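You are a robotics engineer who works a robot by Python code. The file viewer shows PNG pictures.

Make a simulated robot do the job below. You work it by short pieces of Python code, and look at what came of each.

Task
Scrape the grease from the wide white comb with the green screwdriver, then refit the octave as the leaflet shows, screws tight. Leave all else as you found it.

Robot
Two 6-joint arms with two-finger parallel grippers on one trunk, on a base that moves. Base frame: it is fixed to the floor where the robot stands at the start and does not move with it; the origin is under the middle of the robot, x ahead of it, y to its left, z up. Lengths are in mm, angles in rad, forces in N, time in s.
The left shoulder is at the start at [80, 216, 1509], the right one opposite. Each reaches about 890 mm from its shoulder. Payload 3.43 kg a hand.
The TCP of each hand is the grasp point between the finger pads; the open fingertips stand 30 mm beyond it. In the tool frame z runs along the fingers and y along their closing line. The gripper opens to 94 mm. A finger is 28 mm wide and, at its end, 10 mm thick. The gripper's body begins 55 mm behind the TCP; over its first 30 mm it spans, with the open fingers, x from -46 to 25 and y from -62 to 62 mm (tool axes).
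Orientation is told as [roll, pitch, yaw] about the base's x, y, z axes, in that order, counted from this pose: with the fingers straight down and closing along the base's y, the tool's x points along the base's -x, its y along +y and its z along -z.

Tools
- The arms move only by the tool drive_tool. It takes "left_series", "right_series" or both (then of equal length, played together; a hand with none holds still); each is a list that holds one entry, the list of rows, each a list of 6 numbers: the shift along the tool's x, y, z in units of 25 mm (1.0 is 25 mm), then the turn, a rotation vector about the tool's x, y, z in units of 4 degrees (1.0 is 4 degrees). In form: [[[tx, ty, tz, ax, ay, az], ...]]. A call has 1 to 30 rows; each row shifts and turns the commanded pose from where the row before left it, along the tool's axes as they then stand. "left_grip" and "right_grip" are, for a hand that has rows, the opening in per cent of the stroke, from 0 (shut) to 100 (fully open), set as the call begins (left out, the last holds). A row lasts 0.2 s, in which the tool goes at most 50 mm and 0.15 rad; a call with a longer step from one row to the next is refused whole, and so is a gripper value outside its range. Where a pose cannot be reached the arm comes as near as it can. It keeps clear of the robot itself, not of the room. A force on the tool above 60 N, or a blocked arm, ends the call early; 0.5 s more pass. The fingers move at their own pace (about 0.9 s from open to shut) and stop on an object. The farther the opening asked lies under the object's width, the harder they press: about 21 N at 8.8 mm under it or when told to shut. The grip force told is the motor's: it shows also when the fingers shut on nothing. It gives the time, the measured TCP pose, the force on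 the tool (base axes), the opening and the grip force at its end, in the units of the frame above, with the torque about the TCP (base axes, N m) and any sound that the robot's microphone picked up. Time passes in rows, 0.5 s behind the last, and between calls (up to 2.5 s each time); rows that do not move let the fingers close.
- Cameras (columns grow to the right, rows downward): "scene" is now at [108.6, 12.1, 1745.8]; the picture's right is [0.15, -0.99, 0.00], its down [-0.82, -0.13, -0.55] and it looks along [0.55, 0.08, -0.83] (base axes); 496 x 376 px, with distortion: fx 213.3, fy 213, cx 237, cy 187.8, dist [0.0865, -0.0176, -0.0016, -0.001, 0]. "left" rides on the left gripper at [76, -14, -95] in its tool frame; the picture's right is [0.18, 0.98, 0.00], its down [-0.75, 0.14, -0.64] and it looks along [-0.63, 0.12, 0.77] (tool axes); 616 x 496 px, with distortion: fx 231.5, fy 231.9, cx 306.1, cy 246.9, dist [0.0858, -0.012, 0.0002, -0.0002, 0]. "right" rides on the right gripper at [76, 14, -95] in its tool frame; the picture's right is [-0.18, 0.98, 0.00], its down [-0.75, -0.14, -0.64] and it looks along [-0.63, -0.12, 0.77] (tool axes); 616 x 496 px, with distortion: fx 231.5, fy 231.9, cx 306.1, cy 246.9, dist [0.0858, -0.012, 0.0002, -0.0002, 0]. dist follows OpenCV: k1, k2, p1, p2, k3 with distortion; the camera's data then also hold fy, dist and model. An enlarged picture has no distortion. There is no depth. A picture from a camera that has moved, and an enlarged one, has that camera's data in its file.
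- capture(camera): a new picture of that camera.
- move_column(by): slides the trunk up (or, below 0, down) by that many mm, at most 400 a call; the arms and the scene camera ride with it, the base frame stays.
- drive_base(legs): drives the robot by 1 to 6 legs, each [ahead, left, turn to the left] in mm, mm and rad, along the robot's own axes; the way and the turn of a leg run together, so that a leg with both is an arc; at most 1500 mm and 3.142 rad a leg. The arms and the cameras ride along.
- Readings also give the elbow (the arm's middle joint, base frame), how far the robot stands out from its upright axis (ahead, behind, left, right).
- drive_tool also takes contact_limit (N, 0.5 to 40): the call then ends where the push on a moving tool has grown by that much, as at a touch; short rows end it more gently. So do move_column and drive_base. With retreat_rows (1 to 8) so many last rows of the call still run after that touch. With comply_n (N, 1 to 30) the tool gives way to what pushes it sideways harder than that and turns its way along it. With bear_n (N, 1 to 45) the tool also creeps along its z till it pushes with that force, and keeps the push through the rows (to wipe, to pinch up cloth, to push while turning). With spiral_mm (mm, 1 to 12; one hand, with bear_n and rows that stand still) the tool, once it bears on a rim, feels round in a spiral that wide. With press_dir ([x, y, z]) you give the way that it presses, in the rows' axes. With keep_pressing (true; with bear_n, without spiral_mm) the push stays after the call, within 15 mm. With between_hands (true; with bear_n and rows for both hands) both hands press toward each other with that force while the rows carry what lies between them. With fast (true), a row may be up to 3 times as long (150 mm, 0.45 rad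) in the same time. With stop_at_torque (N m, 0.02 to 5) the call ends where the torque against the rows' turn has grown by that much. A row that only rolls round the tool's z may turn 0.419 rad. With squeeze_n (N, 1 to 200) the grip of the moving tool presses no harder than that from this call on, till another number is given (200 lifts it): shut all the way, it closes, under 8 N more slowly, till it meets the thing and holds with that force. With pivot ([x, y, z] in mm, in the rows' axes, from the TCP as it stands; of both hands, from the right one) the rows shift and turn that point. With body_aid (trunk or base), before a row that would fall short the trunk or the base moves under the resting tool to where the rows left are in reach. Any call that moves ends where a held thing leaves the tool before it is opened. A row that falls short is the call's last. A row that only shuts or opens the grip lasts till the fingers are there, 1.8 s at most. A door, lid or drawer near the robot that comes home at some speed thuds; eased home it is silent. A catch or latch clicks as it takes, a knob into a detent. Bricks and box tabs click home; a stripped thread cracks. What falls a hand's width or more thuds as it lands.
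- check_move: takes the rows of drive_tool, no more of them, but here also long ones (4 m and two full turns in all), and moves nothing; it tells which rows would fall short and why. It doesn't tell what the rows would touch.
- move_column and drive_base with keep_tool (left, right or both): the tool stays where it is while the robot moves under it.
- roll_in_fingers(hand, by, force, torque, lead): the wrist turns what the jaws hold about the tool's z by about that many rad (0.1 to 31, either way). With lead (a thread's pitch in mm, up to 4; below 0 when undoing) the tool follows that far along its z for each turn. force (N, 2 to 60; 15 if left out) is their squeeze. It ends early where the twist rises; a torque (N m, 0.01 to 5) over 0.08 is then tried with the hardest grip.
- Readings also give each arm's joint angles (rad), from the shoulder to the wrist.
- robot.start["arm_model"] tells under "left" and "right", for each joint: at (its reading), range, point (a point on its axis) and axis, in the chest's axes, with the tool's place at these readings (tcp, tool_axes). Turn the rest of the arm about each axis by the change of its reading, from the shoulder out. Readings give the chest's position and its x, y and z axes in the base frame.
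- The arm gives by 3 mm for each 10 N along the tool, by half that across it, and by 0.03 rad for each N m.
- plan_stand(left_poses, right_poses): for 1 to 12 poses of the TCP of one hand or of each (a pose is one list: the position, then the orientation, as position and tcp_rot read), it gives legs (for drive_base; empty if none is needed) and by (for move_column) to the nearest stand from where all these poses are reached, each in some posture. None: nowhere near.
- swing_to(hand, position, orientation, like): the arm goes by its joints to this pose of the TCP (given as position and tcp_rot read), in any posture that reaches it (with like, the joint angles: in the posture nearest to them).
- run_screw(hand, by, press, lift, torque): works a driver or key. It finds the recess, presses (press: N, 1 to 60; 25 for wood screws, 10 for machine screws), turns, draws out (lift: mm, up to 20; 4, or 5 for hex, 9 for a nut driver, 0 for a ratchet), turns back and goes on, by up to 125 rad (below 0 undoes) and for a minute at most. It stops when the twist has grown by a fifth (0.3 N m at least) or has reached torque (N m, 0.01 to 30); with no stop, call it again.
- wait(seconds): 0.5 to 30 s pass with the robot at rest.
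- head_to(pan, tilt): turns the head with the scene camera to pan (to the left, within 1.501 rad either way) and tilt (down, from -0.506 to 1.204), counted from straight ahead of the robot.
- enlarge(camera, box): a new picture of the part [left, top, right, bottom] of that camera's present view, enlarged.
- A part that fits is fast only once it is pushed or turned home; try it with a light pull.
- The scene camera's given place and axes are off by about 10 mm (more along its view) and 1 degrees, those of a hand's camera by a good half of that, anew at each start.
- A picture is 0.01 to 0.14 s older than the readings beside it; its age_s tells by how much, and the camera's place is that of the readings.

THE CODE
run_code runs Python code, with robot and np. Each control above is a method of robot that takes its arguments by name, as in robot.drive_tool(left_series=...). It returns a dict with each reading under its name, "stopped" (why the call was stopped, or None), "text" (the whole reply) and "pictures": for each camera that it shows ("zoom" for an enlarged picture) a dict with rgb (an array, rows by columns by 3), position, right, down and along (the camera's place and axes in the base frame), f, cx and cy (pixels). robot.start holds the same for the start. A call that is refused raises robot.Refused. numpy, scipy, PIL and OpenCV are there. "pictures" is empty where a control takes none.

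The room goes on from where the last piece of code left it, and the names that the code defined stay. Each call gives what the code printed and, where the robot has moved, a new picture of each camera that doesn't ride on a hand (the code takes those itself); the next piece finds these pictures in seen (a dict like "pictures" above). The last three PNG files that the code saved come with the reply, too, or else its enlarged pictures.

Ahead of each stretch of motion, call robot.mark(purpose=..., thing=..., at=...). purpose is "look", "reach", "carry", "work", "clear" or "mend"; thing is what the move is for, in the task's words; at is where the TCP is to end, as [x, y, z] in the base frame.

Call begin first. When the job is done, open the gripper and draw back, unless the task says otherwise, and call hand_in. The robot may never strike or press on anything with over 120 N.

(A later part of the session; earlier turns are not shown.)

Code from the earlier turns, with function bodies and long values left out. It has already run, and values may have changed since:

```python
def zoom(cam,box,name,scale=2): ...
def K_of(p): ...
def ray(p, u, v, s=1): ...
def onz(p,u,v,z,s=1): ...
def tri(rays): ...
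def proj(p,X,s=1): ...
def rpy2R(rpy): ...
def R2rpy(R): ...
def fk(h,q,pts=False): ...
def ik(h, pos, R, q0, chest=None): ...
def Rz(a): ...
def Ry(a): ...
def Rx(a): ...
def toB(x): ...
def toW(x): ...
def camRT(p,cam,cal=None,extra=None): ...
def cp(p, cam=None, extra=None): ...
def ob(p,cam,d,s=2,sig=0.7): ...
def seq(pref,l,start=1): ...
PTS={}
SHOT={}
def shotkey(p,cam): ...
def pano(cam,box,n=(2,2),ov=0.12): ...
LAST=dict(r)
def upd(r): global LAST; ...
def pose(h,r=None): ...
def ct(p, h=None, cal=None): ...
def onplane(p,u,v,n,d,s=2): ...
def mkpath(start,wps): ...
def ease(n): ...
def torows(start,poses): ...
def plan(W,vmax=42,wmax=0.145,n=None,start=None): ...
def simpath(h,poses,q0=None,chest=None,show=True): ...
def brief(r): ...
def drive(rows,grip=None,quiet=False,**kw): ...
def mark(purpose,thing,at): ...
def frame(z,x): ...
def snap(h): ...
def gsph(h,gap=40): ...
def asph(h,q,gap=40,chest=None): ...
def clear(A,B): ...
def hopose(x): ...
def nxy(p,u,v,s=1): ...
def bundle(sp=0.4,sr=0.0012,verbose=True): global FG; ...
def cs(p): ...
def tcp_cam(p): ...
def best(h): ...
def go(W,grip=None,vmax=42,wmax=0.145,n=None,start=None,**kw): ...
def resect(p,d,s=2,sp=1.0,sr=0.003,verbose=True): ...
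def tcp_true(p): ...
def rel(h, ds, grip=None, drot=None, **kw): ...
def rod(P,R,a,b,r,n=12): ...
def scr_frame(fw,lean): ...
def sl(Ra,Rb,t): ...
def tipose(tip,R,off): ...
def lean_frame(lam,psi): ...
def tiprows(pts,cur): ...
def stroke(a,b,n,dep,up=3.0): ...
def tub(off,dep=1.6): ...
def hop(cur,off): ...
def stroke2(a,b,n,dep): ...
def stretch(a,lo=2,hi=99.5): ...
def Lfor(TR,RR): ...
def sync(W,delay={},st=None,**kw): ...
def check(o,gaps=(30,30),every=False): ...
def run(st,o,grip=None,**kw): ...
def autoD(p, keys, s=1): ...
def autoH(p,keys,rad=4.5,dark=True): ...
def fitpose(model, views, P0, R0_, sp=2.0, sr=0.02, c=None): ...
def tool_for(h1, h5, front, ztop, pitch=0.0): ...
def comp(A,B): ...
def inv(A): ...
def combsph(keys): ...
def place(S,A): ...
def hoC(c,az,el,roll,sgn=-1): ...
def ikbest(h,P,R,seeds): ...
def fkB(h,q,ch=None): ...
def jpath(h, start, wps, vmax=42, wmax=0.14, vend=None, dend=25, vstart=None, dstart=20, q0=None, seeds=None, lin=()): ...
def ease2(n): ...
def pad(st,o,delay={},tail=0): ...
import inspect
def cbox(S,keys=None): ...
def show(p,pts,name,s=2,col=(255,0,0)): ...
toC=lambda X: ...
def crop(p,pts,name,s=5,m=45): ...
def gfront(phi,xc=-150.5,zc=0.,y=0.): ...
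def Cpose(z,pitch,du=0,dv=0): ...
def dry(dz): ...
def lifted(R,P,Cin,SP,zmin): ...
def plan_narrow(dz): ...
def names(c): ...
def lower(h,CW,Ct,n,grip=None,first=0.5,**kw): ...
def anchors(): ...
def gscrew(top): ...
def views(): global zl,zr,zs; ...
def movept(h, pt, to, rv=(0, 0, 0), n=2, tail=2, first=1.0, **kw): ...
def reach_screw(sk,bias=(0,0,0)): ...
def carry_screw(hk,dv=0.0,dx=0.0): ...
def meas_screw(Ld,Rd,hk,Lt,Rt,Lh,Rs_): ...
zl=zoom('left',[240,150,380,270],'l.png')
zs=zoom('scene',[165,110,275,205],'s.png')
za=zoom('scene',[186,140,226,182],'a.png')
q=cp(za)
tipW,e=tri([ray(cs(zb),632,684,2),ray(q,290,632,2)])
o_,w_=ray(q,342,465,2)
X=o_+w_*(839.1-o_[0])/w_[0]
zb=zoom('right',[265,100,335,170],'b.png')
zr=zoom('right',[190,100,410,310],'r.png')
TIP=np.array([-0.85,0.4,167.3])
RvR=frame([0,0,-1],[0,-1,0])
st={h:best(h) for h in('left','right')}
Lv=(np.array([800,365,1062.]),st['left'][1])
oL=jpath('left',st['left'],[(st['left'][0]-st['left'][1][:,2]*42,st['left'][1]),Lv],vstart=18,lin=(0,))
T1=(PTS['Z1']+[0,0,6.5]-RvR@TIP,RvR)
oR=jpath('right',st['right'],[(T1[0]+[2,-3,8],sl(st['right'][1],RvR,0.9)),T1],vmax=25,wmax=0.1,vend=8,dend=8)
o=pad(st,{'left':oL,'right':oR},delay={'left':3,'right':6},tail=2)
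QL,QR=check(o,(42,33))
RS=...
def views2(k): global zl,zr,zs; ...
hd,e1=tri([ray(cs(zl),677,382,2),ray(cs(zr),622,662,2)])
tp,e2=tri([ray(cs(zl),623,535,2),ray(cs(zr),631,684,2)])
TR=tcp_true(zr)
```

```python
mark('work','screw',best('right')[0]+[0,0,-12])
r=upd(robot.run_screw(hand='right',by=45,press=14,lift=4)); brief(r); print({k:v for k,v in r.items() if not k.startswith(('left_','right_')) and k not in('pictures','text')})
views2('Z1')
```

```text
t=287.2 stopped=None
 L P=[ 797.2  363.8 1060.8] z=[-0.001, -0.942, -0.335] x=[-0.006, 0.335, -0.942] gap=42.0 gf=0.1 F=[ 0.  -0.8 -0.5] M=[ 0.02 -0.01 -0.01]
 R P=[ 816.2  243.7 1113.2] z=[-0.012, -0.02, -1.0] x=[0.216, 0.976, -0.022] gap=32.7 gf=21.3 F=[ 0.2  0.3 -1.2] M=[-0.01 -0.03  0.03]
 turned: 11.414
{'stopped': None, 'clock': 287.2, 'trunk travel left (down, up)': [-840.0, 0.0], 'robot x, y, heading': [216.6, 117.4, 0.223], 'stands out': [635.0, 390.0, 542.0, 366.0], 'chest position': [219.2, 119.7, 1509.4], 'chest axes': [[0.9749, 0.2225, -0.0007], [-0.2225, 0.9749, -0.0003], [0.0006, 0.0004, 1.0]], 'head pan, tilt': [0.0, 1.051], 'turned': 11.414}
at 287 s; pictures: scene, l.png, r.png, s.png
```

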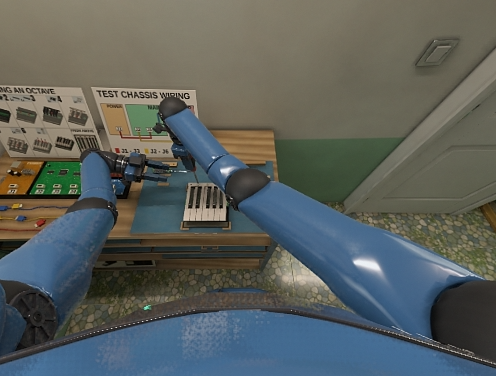

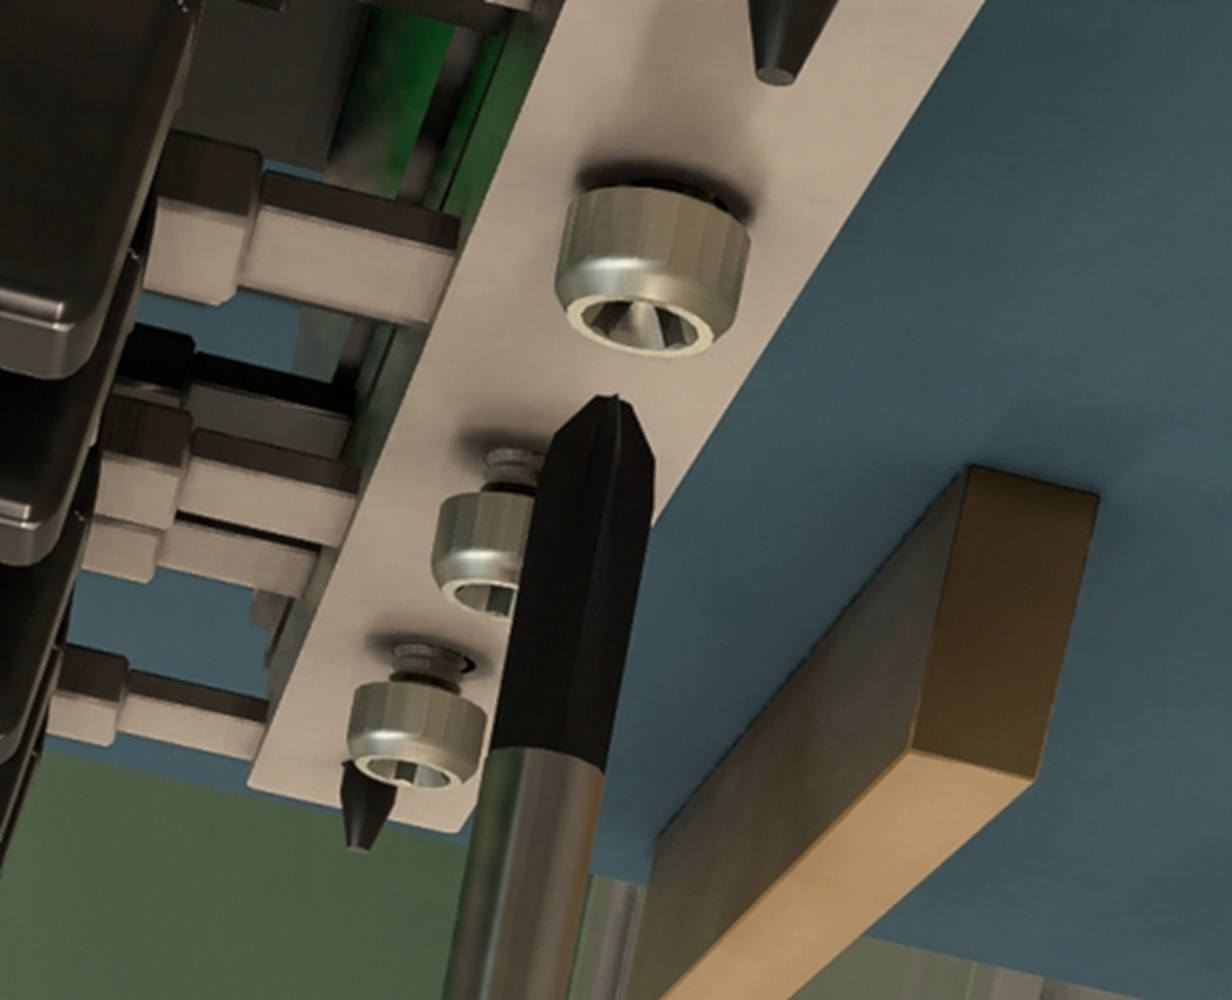

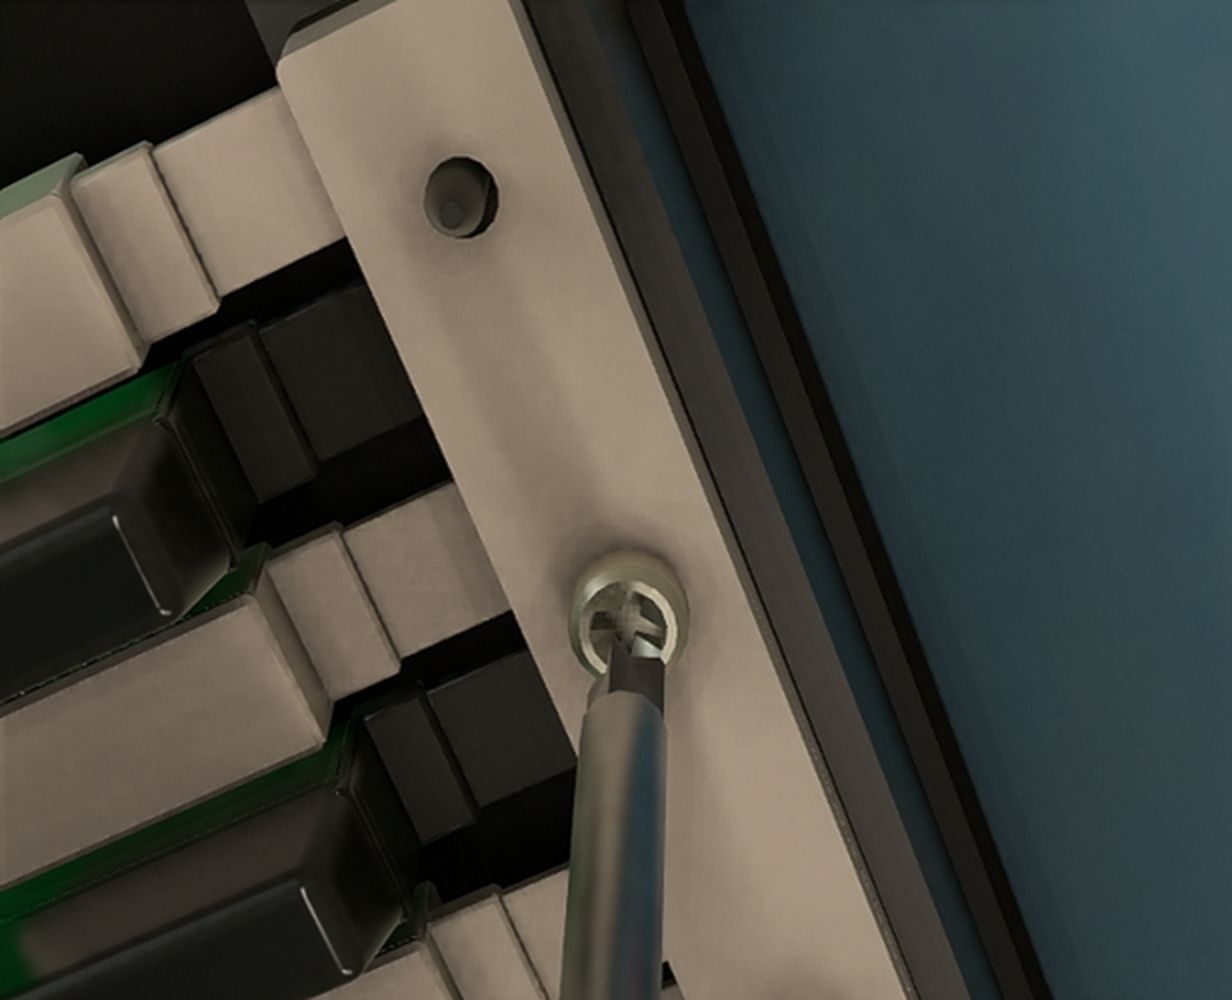

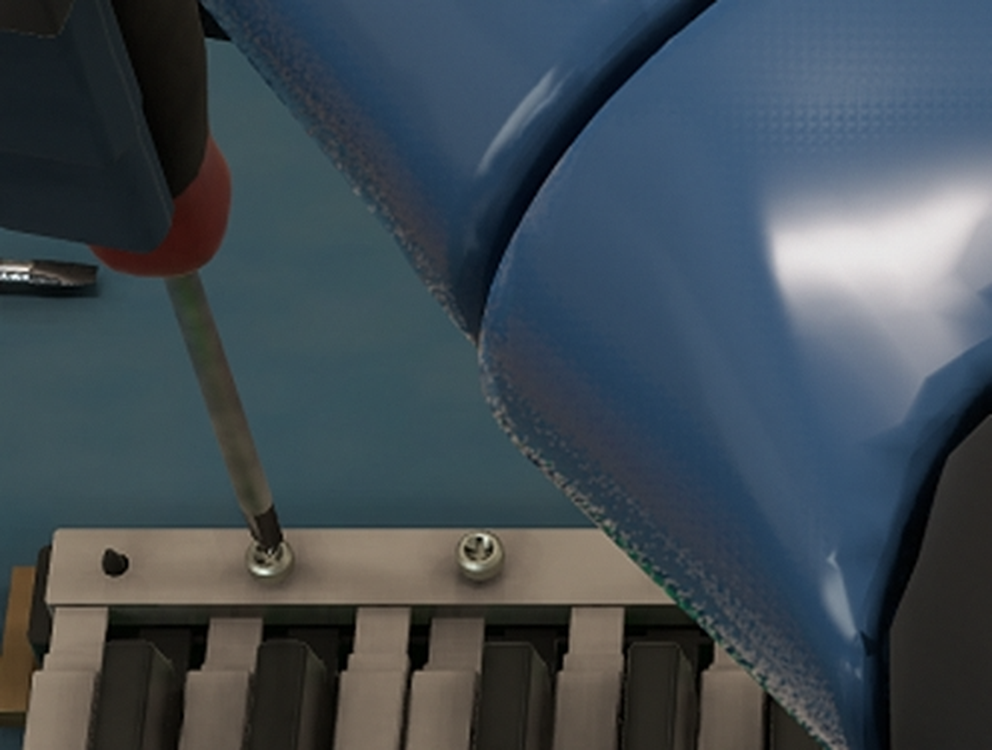

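```python
resect(zl,{'PT1':(775,76),'Z3':(406,772),'PT2':(358,850)}); resect(zr,{'PT1':(453,214)},verbose=False)
hd,e1=tri([ray(cs(zl),641,324,2),ray(cs(zr),628,631,2)]); tp,e2=tri([ray(cs(zl),612,397,2),ray(cs(zr),626,661,2)])
print(hd,e1,tp,e2,'d',tp-hd); TR=tcp_true(zr); print('tip in tool',TR[1].T@(tp-TR[0]),'z',TR[1][:,2],LAST['right_joint angles'])
print(LAST['text'])
```

```text
resect [ 0.46 -0.22 -0.37] [0.46 0.37 0.31] res [ 0.15 -0.17  0.21  0.59 -0.32 -0.43]
[815.54 241.69 944.6 ] [0.08093803060257278, 0.08093803060241862] [814.96 240.64 947.47] [0.06786913702683627, 0.06786913702684923] d [-0.57 -1.05  2.87]
tip in tool [  1.4    0.46 164.96] z [-0.01 -0.02 -1.  ] [-0.667, 0.951, 0.0, 0.707, -0.009, -1.677, 2.457]
clock: 287.2
left_position: [697.0, 531.1, 1060.8]
left_tcp_rot: [-0.019, -1.229, -1.329]
left_wrist_force: [0.2, -0.8, -0.5]
left_moment: [0.02, -0.01, -0.01]
left_finger_gap: 42.0
left_grasp_force: 0.1
left_joint angles: [0.515, 0.67, 0.0, 0.642, 1.073, -1.944, -2.011]
left_elbow: [434.1, 517.1, 1249.0]
right_position: [742.1, 418.2, 1113.2]
right_tcp_rot: [-0.007, -0.022, -1.566]
right_wrist_force: [0.1, 0.3, -1.2]
right_moment: [0.0, -0.03, 0.03]
right_finger_gap: 32.7
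right_grasp_force: 21.3
right_joint angles: [-0.667, 0.951, 0.0, 0.707, -0.009, -1.677, 2.457]
right_elbow: [542.3, 172.4, 1327.3]
trunk travel left (down, up): [-840.0, 0.0]
robot x, y, heading: [216.6, 117.4, 0.223]
stands out: [635.0, 390.0, 542.0, 366.0]
chest position: [219.2, 119.7, 1509.4]
chest axes: [[0.9749, 0.2225, -0.0007], [-0.2225, 0.9749, -0.0003], [0.0006, 0.0004, 1.0]]
head pan, tilt: [0.0, 1.051]
turned: 11.414
at 287 s; pictures: none, as the robot has not moved
```

```python
mark('work','screw',best('right')[0]+[0,0,-7])
r=upd(robot.run_screw(hand='right',by=30,press=14,lift=4)); brief(r)
views2('Z1')
```

```text
t=345.0 stopped=the twist has grown
 L P=[ 798.5  364.3 1062.1] z=[-0.0, -0.942, -0.336] x=[-0.006, 0.336, -0.942] gap=42.0 gf=0.1 F=[-0.  -0.6 -0.1] M=[-0.   -0.01  0.02]
 R P=[ 817.2  242.4 1106.8] z=[0.003, -0.017, -1.0] x=[-0.554, 0.833, -0.016] gap=33.0 gf=21.2 F=[-1.5 -0.7  1.7] M=[-0.03  0.15  0.01]
 turned: 15.045 / stopped: the twist has grown
at 345 s; pictures: scene, l.png, r.png, s.png
```

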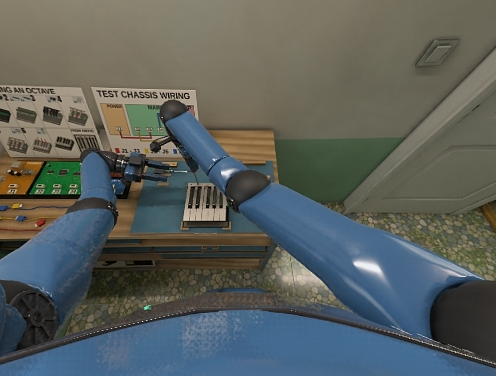

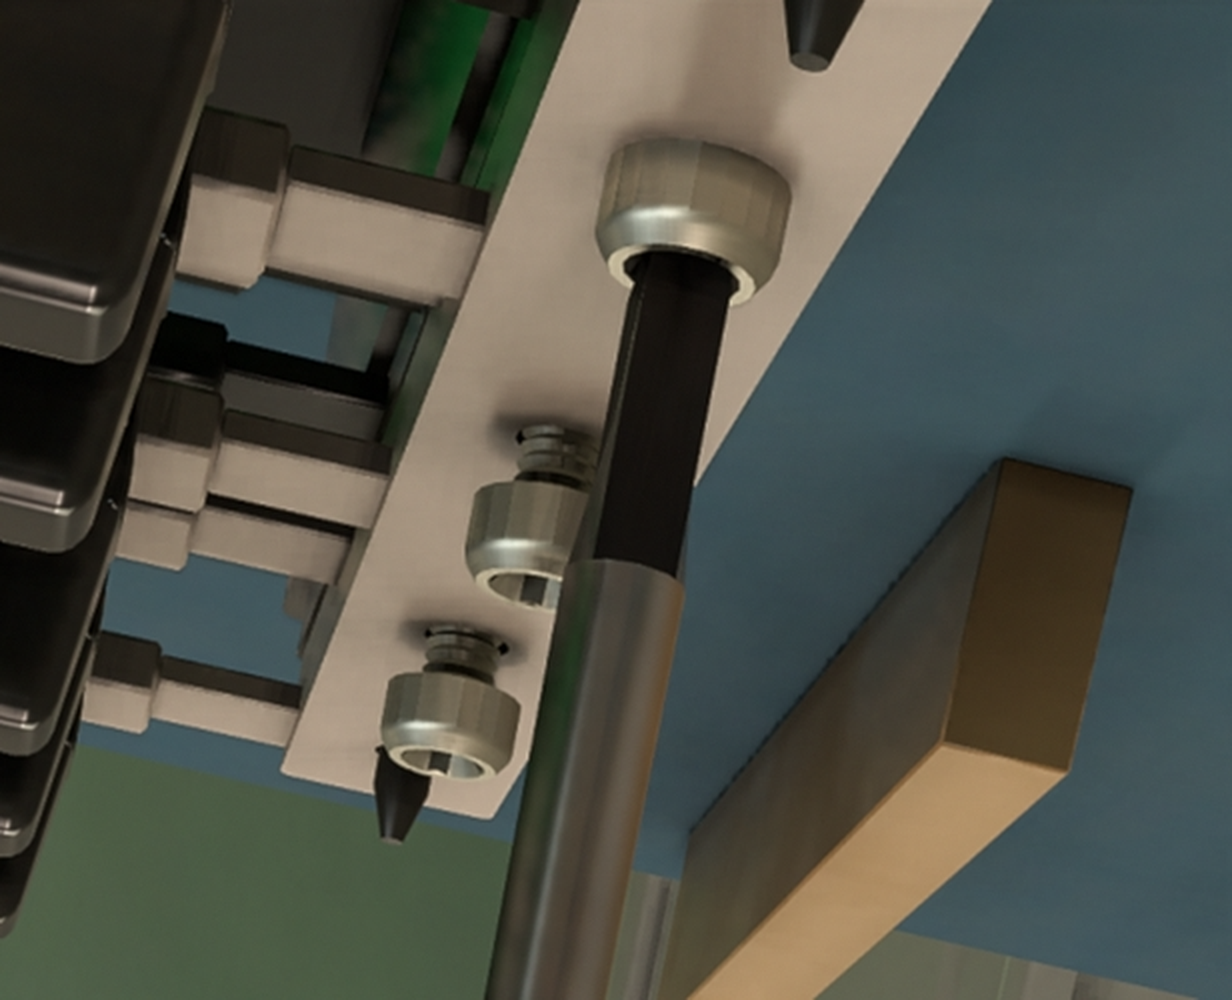

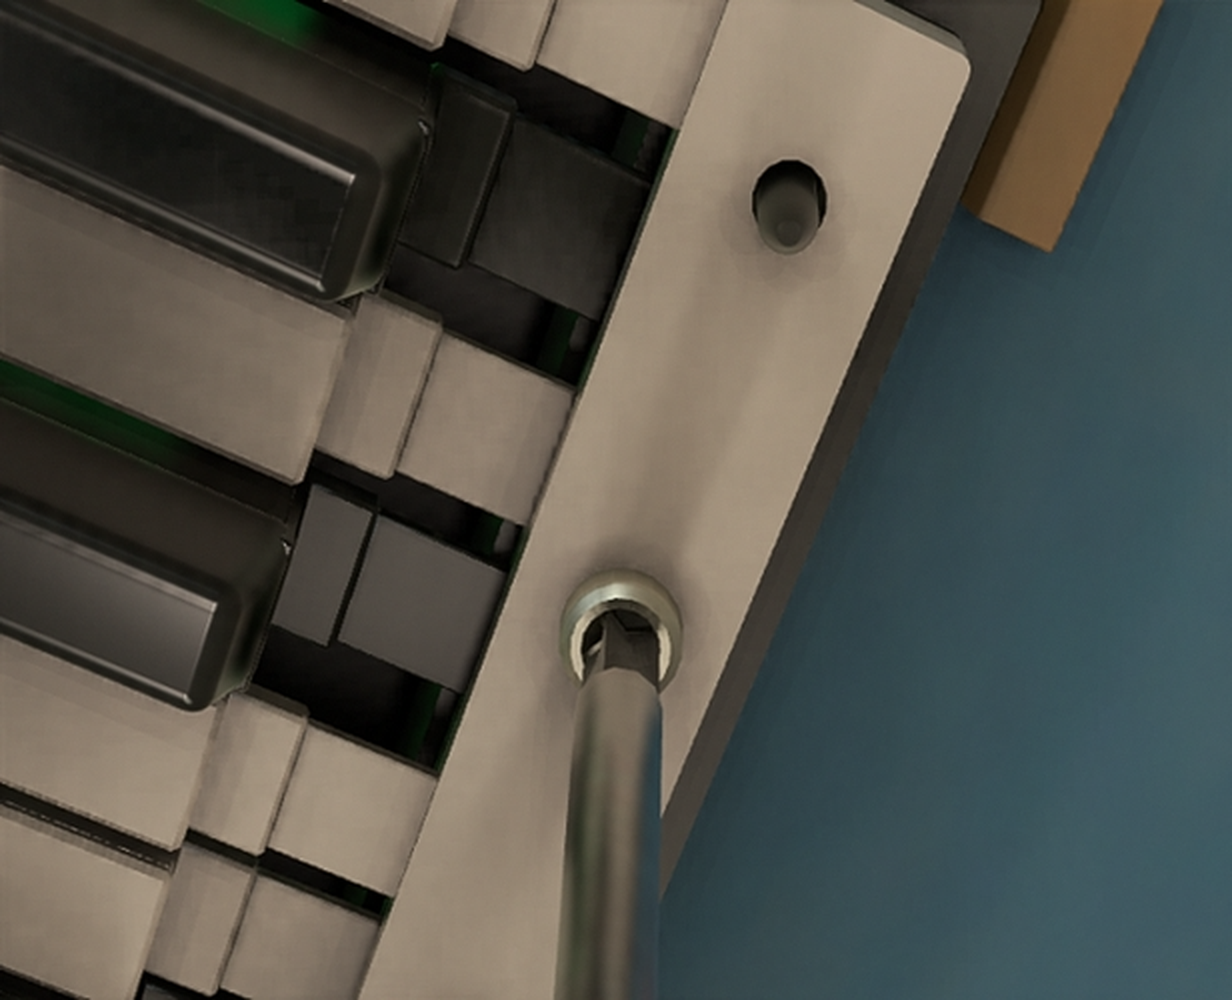

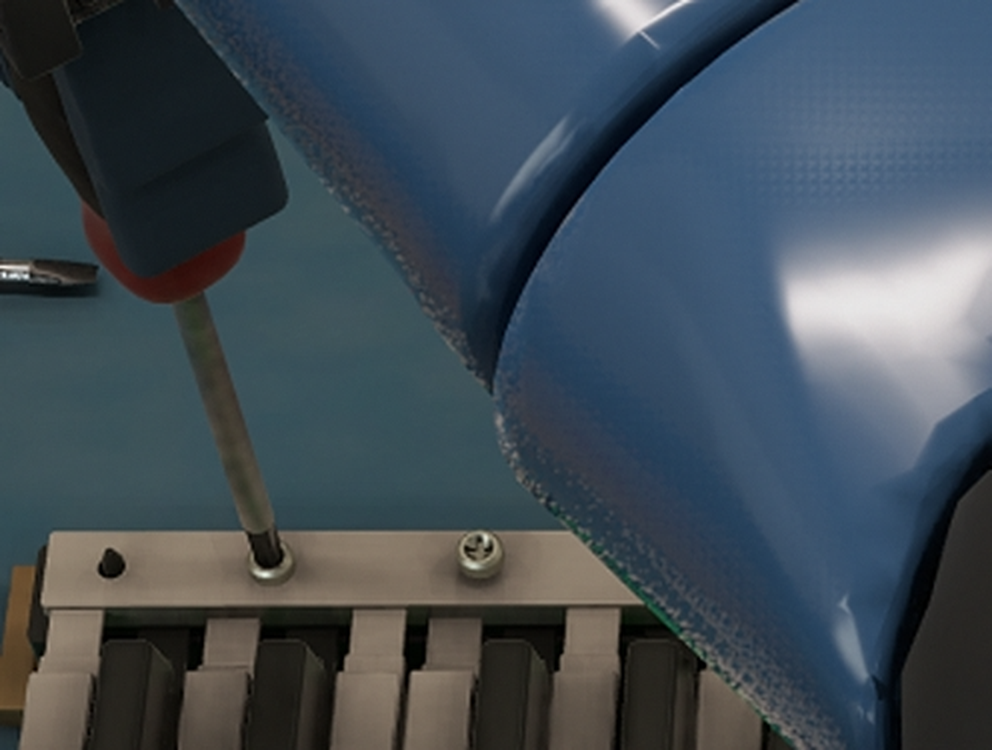

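```python
def tip_from(uv,z_=164.8):
    o_,w_=ray(ct(zr),*uv,2); return o_+w_*(z_-o_[2])/w_[2]
TIP=tip_from((619,640)); print('tip in tool',TIP)
def to_screw(k,up=6.5):
    B=best('right'); Rn=frame([0,0,-1],B[1][:,0]); T1=(PTS[k]+[0,0,up]-Rn@TIP,Rn)
    P1=B[0]+[0,0,T1[0][2]-B[0][2]+2]
    o=pad({'right':B},{'right':jpath('right',B,[(B[0]+[0,0,8],B[1]),(P1*0.7+T1[0]*0.3+[0,0,1],sl(B[1],Rn,0.4)),T1],vmax=20,vstart=8,dstart=8,vend=10,dend=8,lin=(0,1,2))},tail=2)
    print([np.round(A[0]+A[1]@TIP).tolist() for A in o['right']])
    mark('carry','red screwdriver',T1[0]); return run({'right':B},o)
r=to_screw('Z2'); views2('Z2')
```

```text
tip in tool [  2.97   0.19 164.8 ]
[[817.0, 241.0, 944.0], [816.0, 235.0, 952.0], [816.0, 220.0, 955.0], [816.0, 207.0, 953.0], [816.0, 202.0, 953.0], [816.0, 202.0, 953.0], [816.0, 202.0, 953.0]]
t=346.4 stopped=None
 L P=[ 798.2  364.4 1062.1] z=[-0.0, -0.942, -0.336] x=[-0.006, 0.336, -0.942] gap=42.0 gf=0.0 F=[0.2 0.4 0.1] M=[0.01 0.02 0.01]
 R P=[ 817.   198.1 1118.7] z=[0.003, 0.002, -1.0] x=[-0.552, 0.834, 0.0] gap=33.0 gf=21.4 F=[ 0.1 -0.3 -0.6] M=[ 0.    0.   -0.01]
 right joints allow a turn about the tool's z of: [1.396, -4.538]
  at right [ 817.75  197.33 1118.13] err [ 0.52 -1.8   0.33] [0.002, -0.003, -0.001]
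at 346 s; pictures: scene, l.png, r.png, s.png
```

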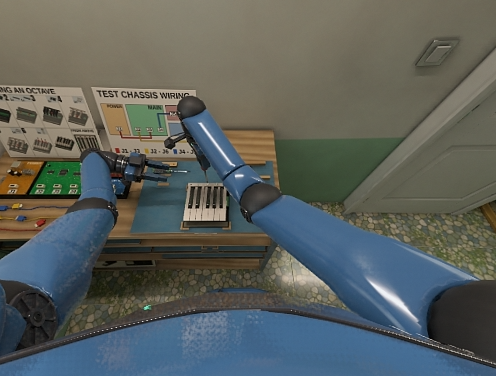

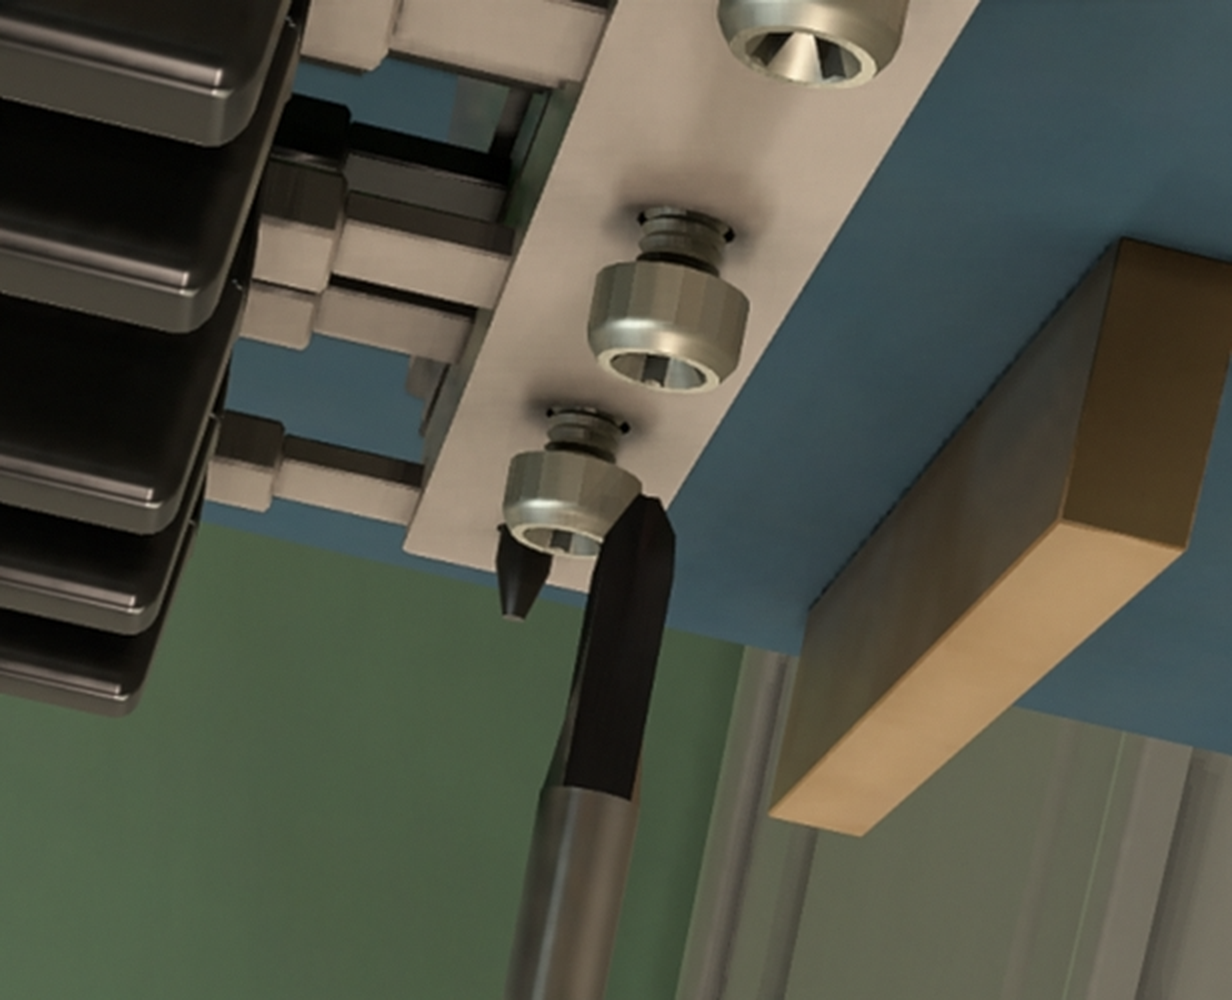

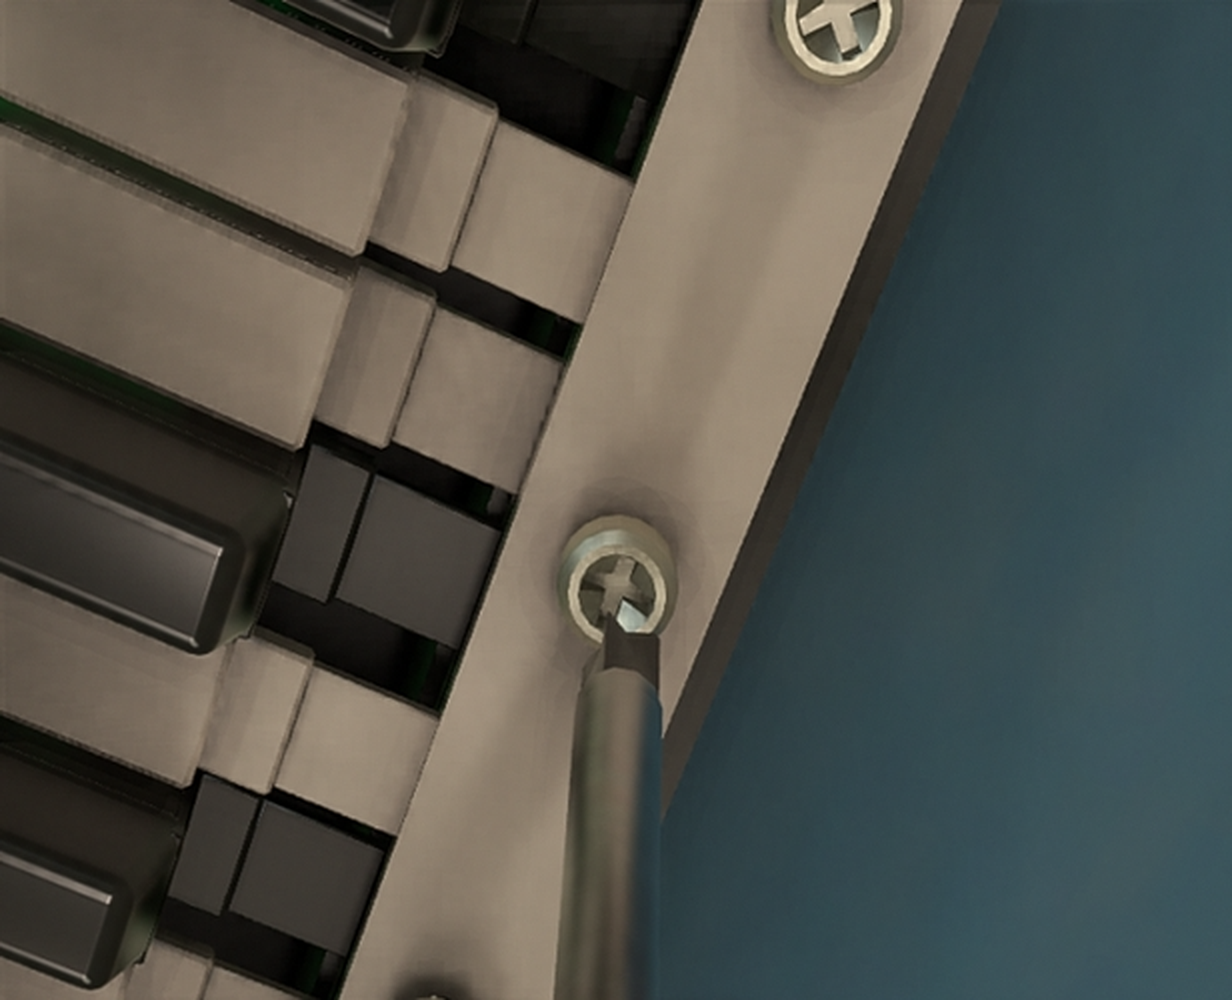

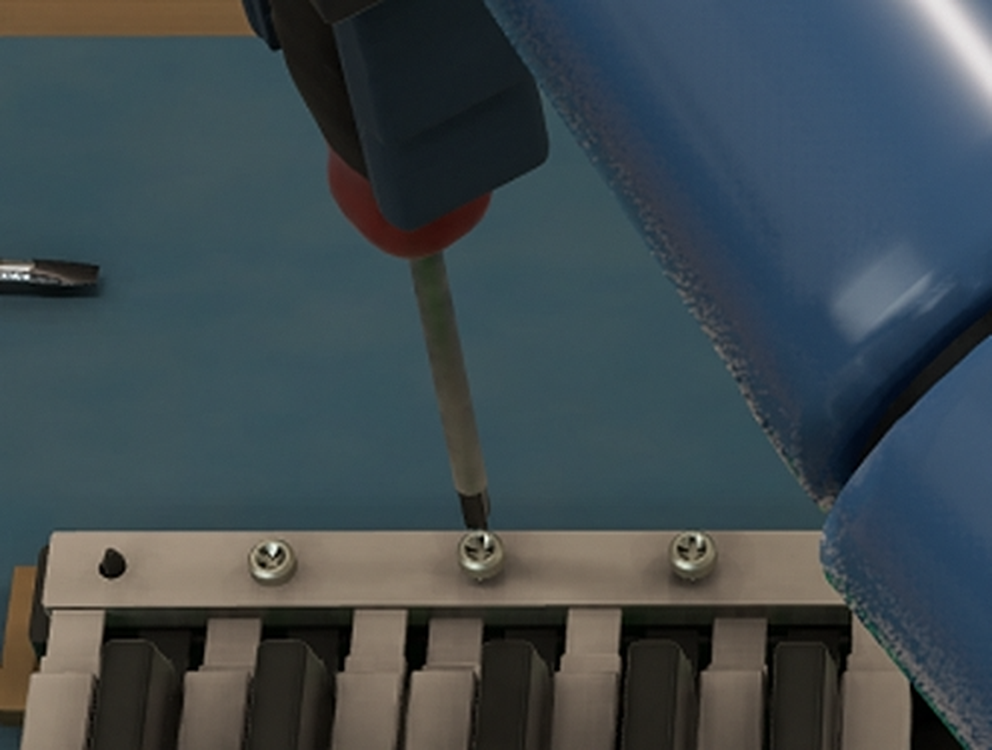

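```python
resect(zl,{'Z2':(659,367),'Z3':(564,539),'PT2':(514,617)},verbose=False); resect(zr,{'Z2':(615,597)},verbose=False)
hd,e1=tri([ray(cs(zl),659,367,2),ray(cs(zr),615,597,2)]); tp,e2=tri([ray(cs(zl),647,498,2),ray(cs(zr),620,639,2)])
print(hd,e1,tp,e2,'d',tp-hd); TR=tcp_true(zr); print('tip in tool',TR[1].T@(tp-TR[0]),'z',TR[1][:,2])
```

```text
[815.8  201.62 946.37] [0.0007635427232318656, 0.0007635427233639597] [816.62 200.83 952.75] [0.008844889061455481, 0.008844889061428945] d [ 0.82 -0.79  6.38]
tip in tool [  3.01   0.28 164.83] z [ 0.  0. -1.]
at 346 s; pictures: none, as the robot has not moved
```

```python
TIP=np.array([3.0,0.28,164.8])
mark('work','screw',best('right')[0]+[0,0,-12])
r=upd(robot.run_screw(hand='right',by=45,press=12,lift=4)); brief(r)
views2('Z2')
```

```text
t=401.5 stopped=None
 L P=[ 798.   363.7 1062.7] z=[-0.004, -0.942, -0.336] x=[-0.006, 0.336, -0.942] gap=42.0 gf=0.3 F=[-0.4  0.3 -0.8] M=[ 0.    0.02 -0.01]
 R P=[ 814.7  200.4 1112.1] z=[-0.0, -0.016, -1.0] x=[0.075, 0.997, -0.016] gap=33.0 gf=21.2 F=[ 0.3 -0.3 -1.4] M=[ 0.   -0.03 -0.01]
 turned: 10.751
at 401 s; pictures: scene, l.png, r.png, s.png
```

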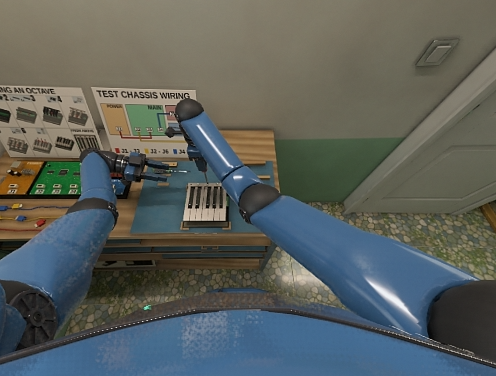

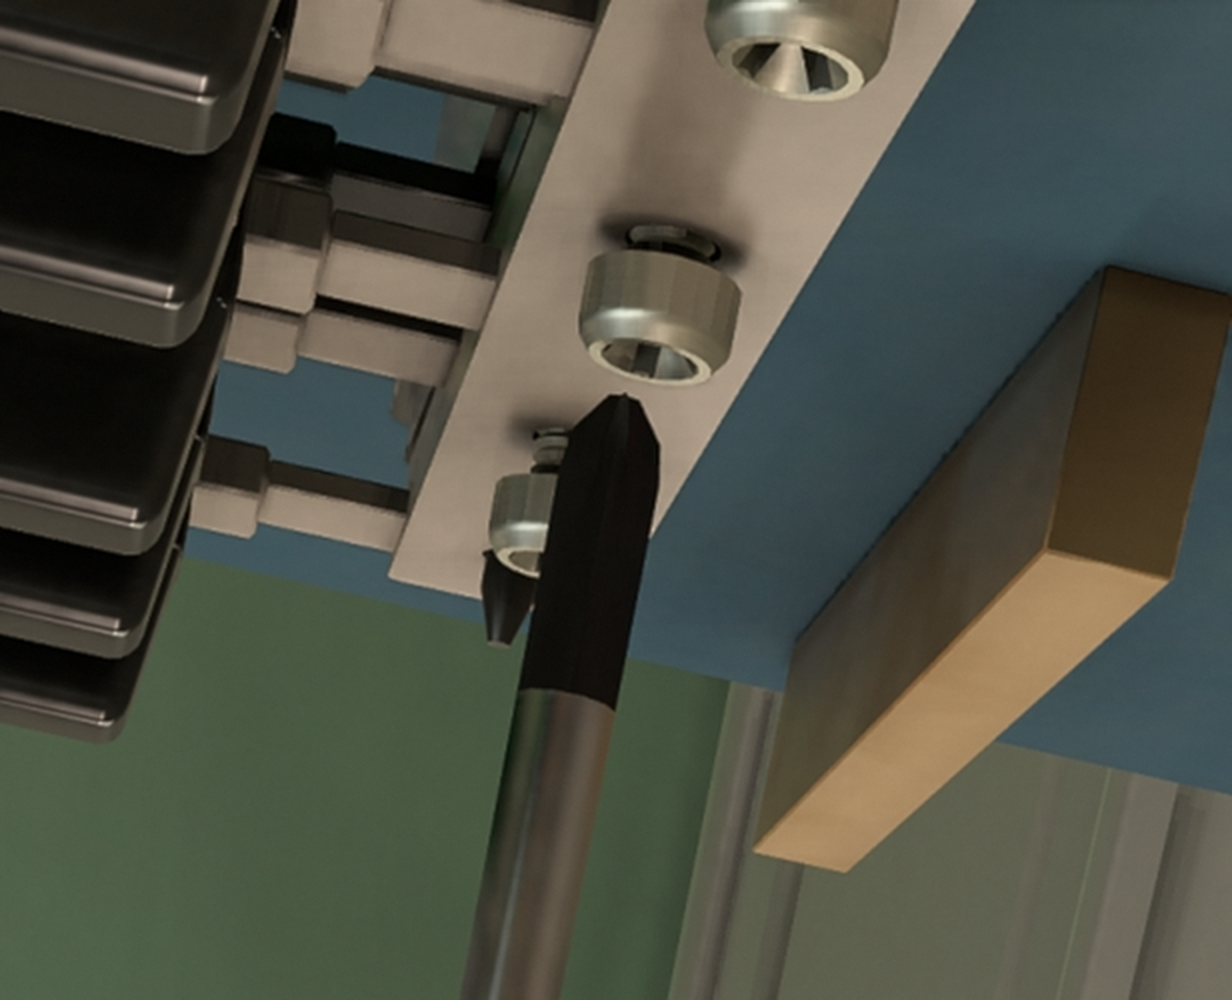

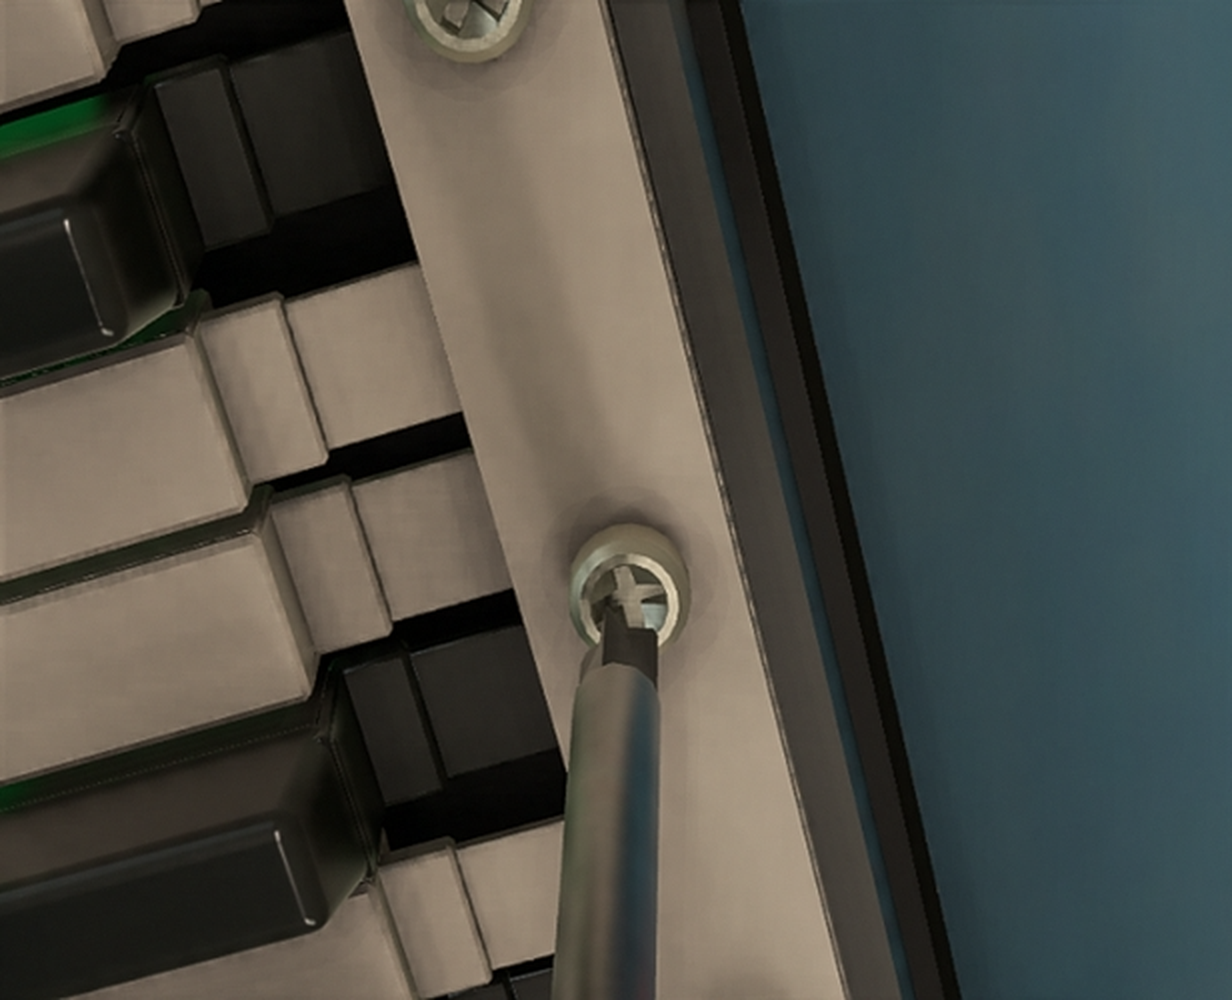

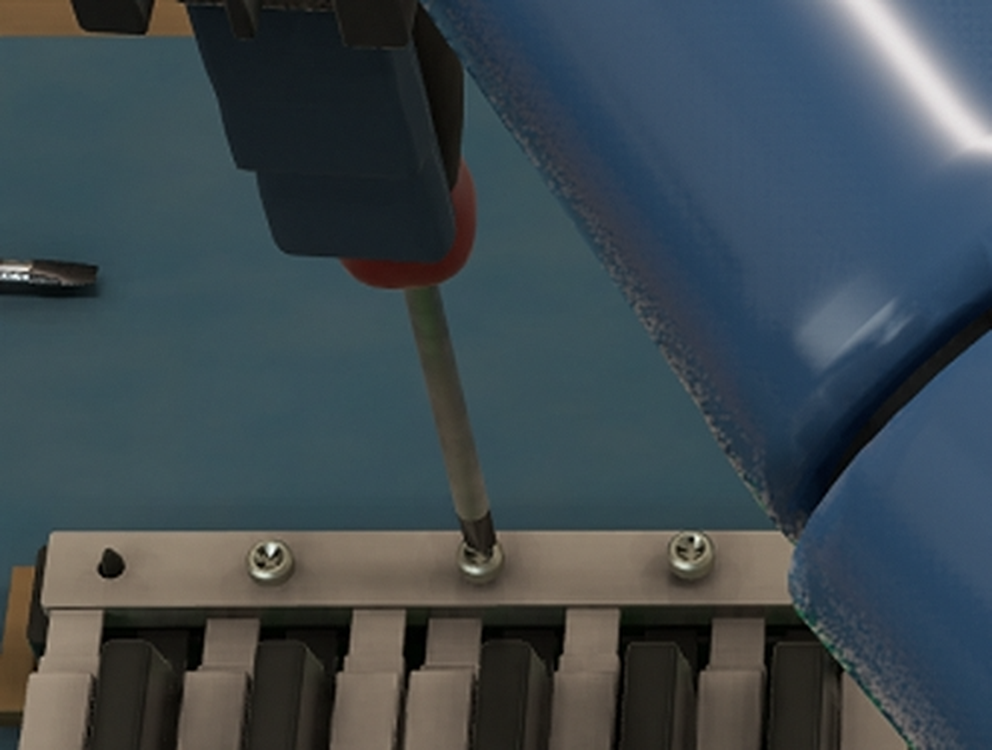

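```python
resect(zl,{'PT2':(498,643)},verbose=False); SHOT.pop(shotkey(zr,'right'),None)
hd,e1=tri([ray(cs(zl),650,358,2),ray(cs(zr),630,604,2)]); tp,e2=tri([ray(cs(zl),624,396,2),ray(cs(zr),618,635,2)])
print(hd,e1,tp,e2,'d',tp-hd)
```

```text
[815.69 201.59 944.75] [0.04886821605811572, 0.048868216058145] [814.58 200.29 946.56] [0.20788252811990454, 0.2078825281196917] d [-1.11 -1.31  1.81]
at 401 s; pictures: none, as the robot has not moved
```

```python
mark('work','screw',best('right')[0]+[0,0,-5])
r=rel('right',[[0.7,0.8,2.6]])
r=upd(robot.run_screw(hand='right',by=30,press=14,lift=4)); brief(r)
views2('Z2')
```

```text
t=401.9 stopped=None
 L P=[ 797.7  363.6 1063. ] z=[-0.002, -0.942, -0.336] x=[-0.006, 0.336, -0.942] gap=42.0 gf=0.1 F=[ 0.4  0.4 -0.5] M=[-0.01 -0.02  0.02]
 R P=[ 816.1  201.4 1115.7] z=[0.002, -0.016, -1.0] x=[0.075, 0.997, -0.016] gap=33.0 gf=21.1 F=[ 0.2 -0.1 -0.8] M=[-0.03  0.03  0.01]
 right joints allow a turn about the tool's z of: [0.698, -5.236]
  at [ 815.88  200.64 1115.43]
t=450.2 stopped=None
 L P=[ 796.7  363.2 1063.9] z=[-0.002, -0.942, -0.337] x=[-0.006, 0.337, -0.941] gap=42.0 gf=0.1 F=[0.4 0.1 0.2] M=[ 0.02  0.04 -0.02]
 R P=[ 814.5  199.9 1112.1] z=[-0.001, -0.016, -1.0] x=[0.253, 0.967, -0.016] gap=33.0 gf=21.0 F=[-0.   0.3 -1.1] M=[-0.   -0.01 -0.01]
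 turned: 1.937
at 450 s; pictures: scene, l.png, r.png, s.png
```

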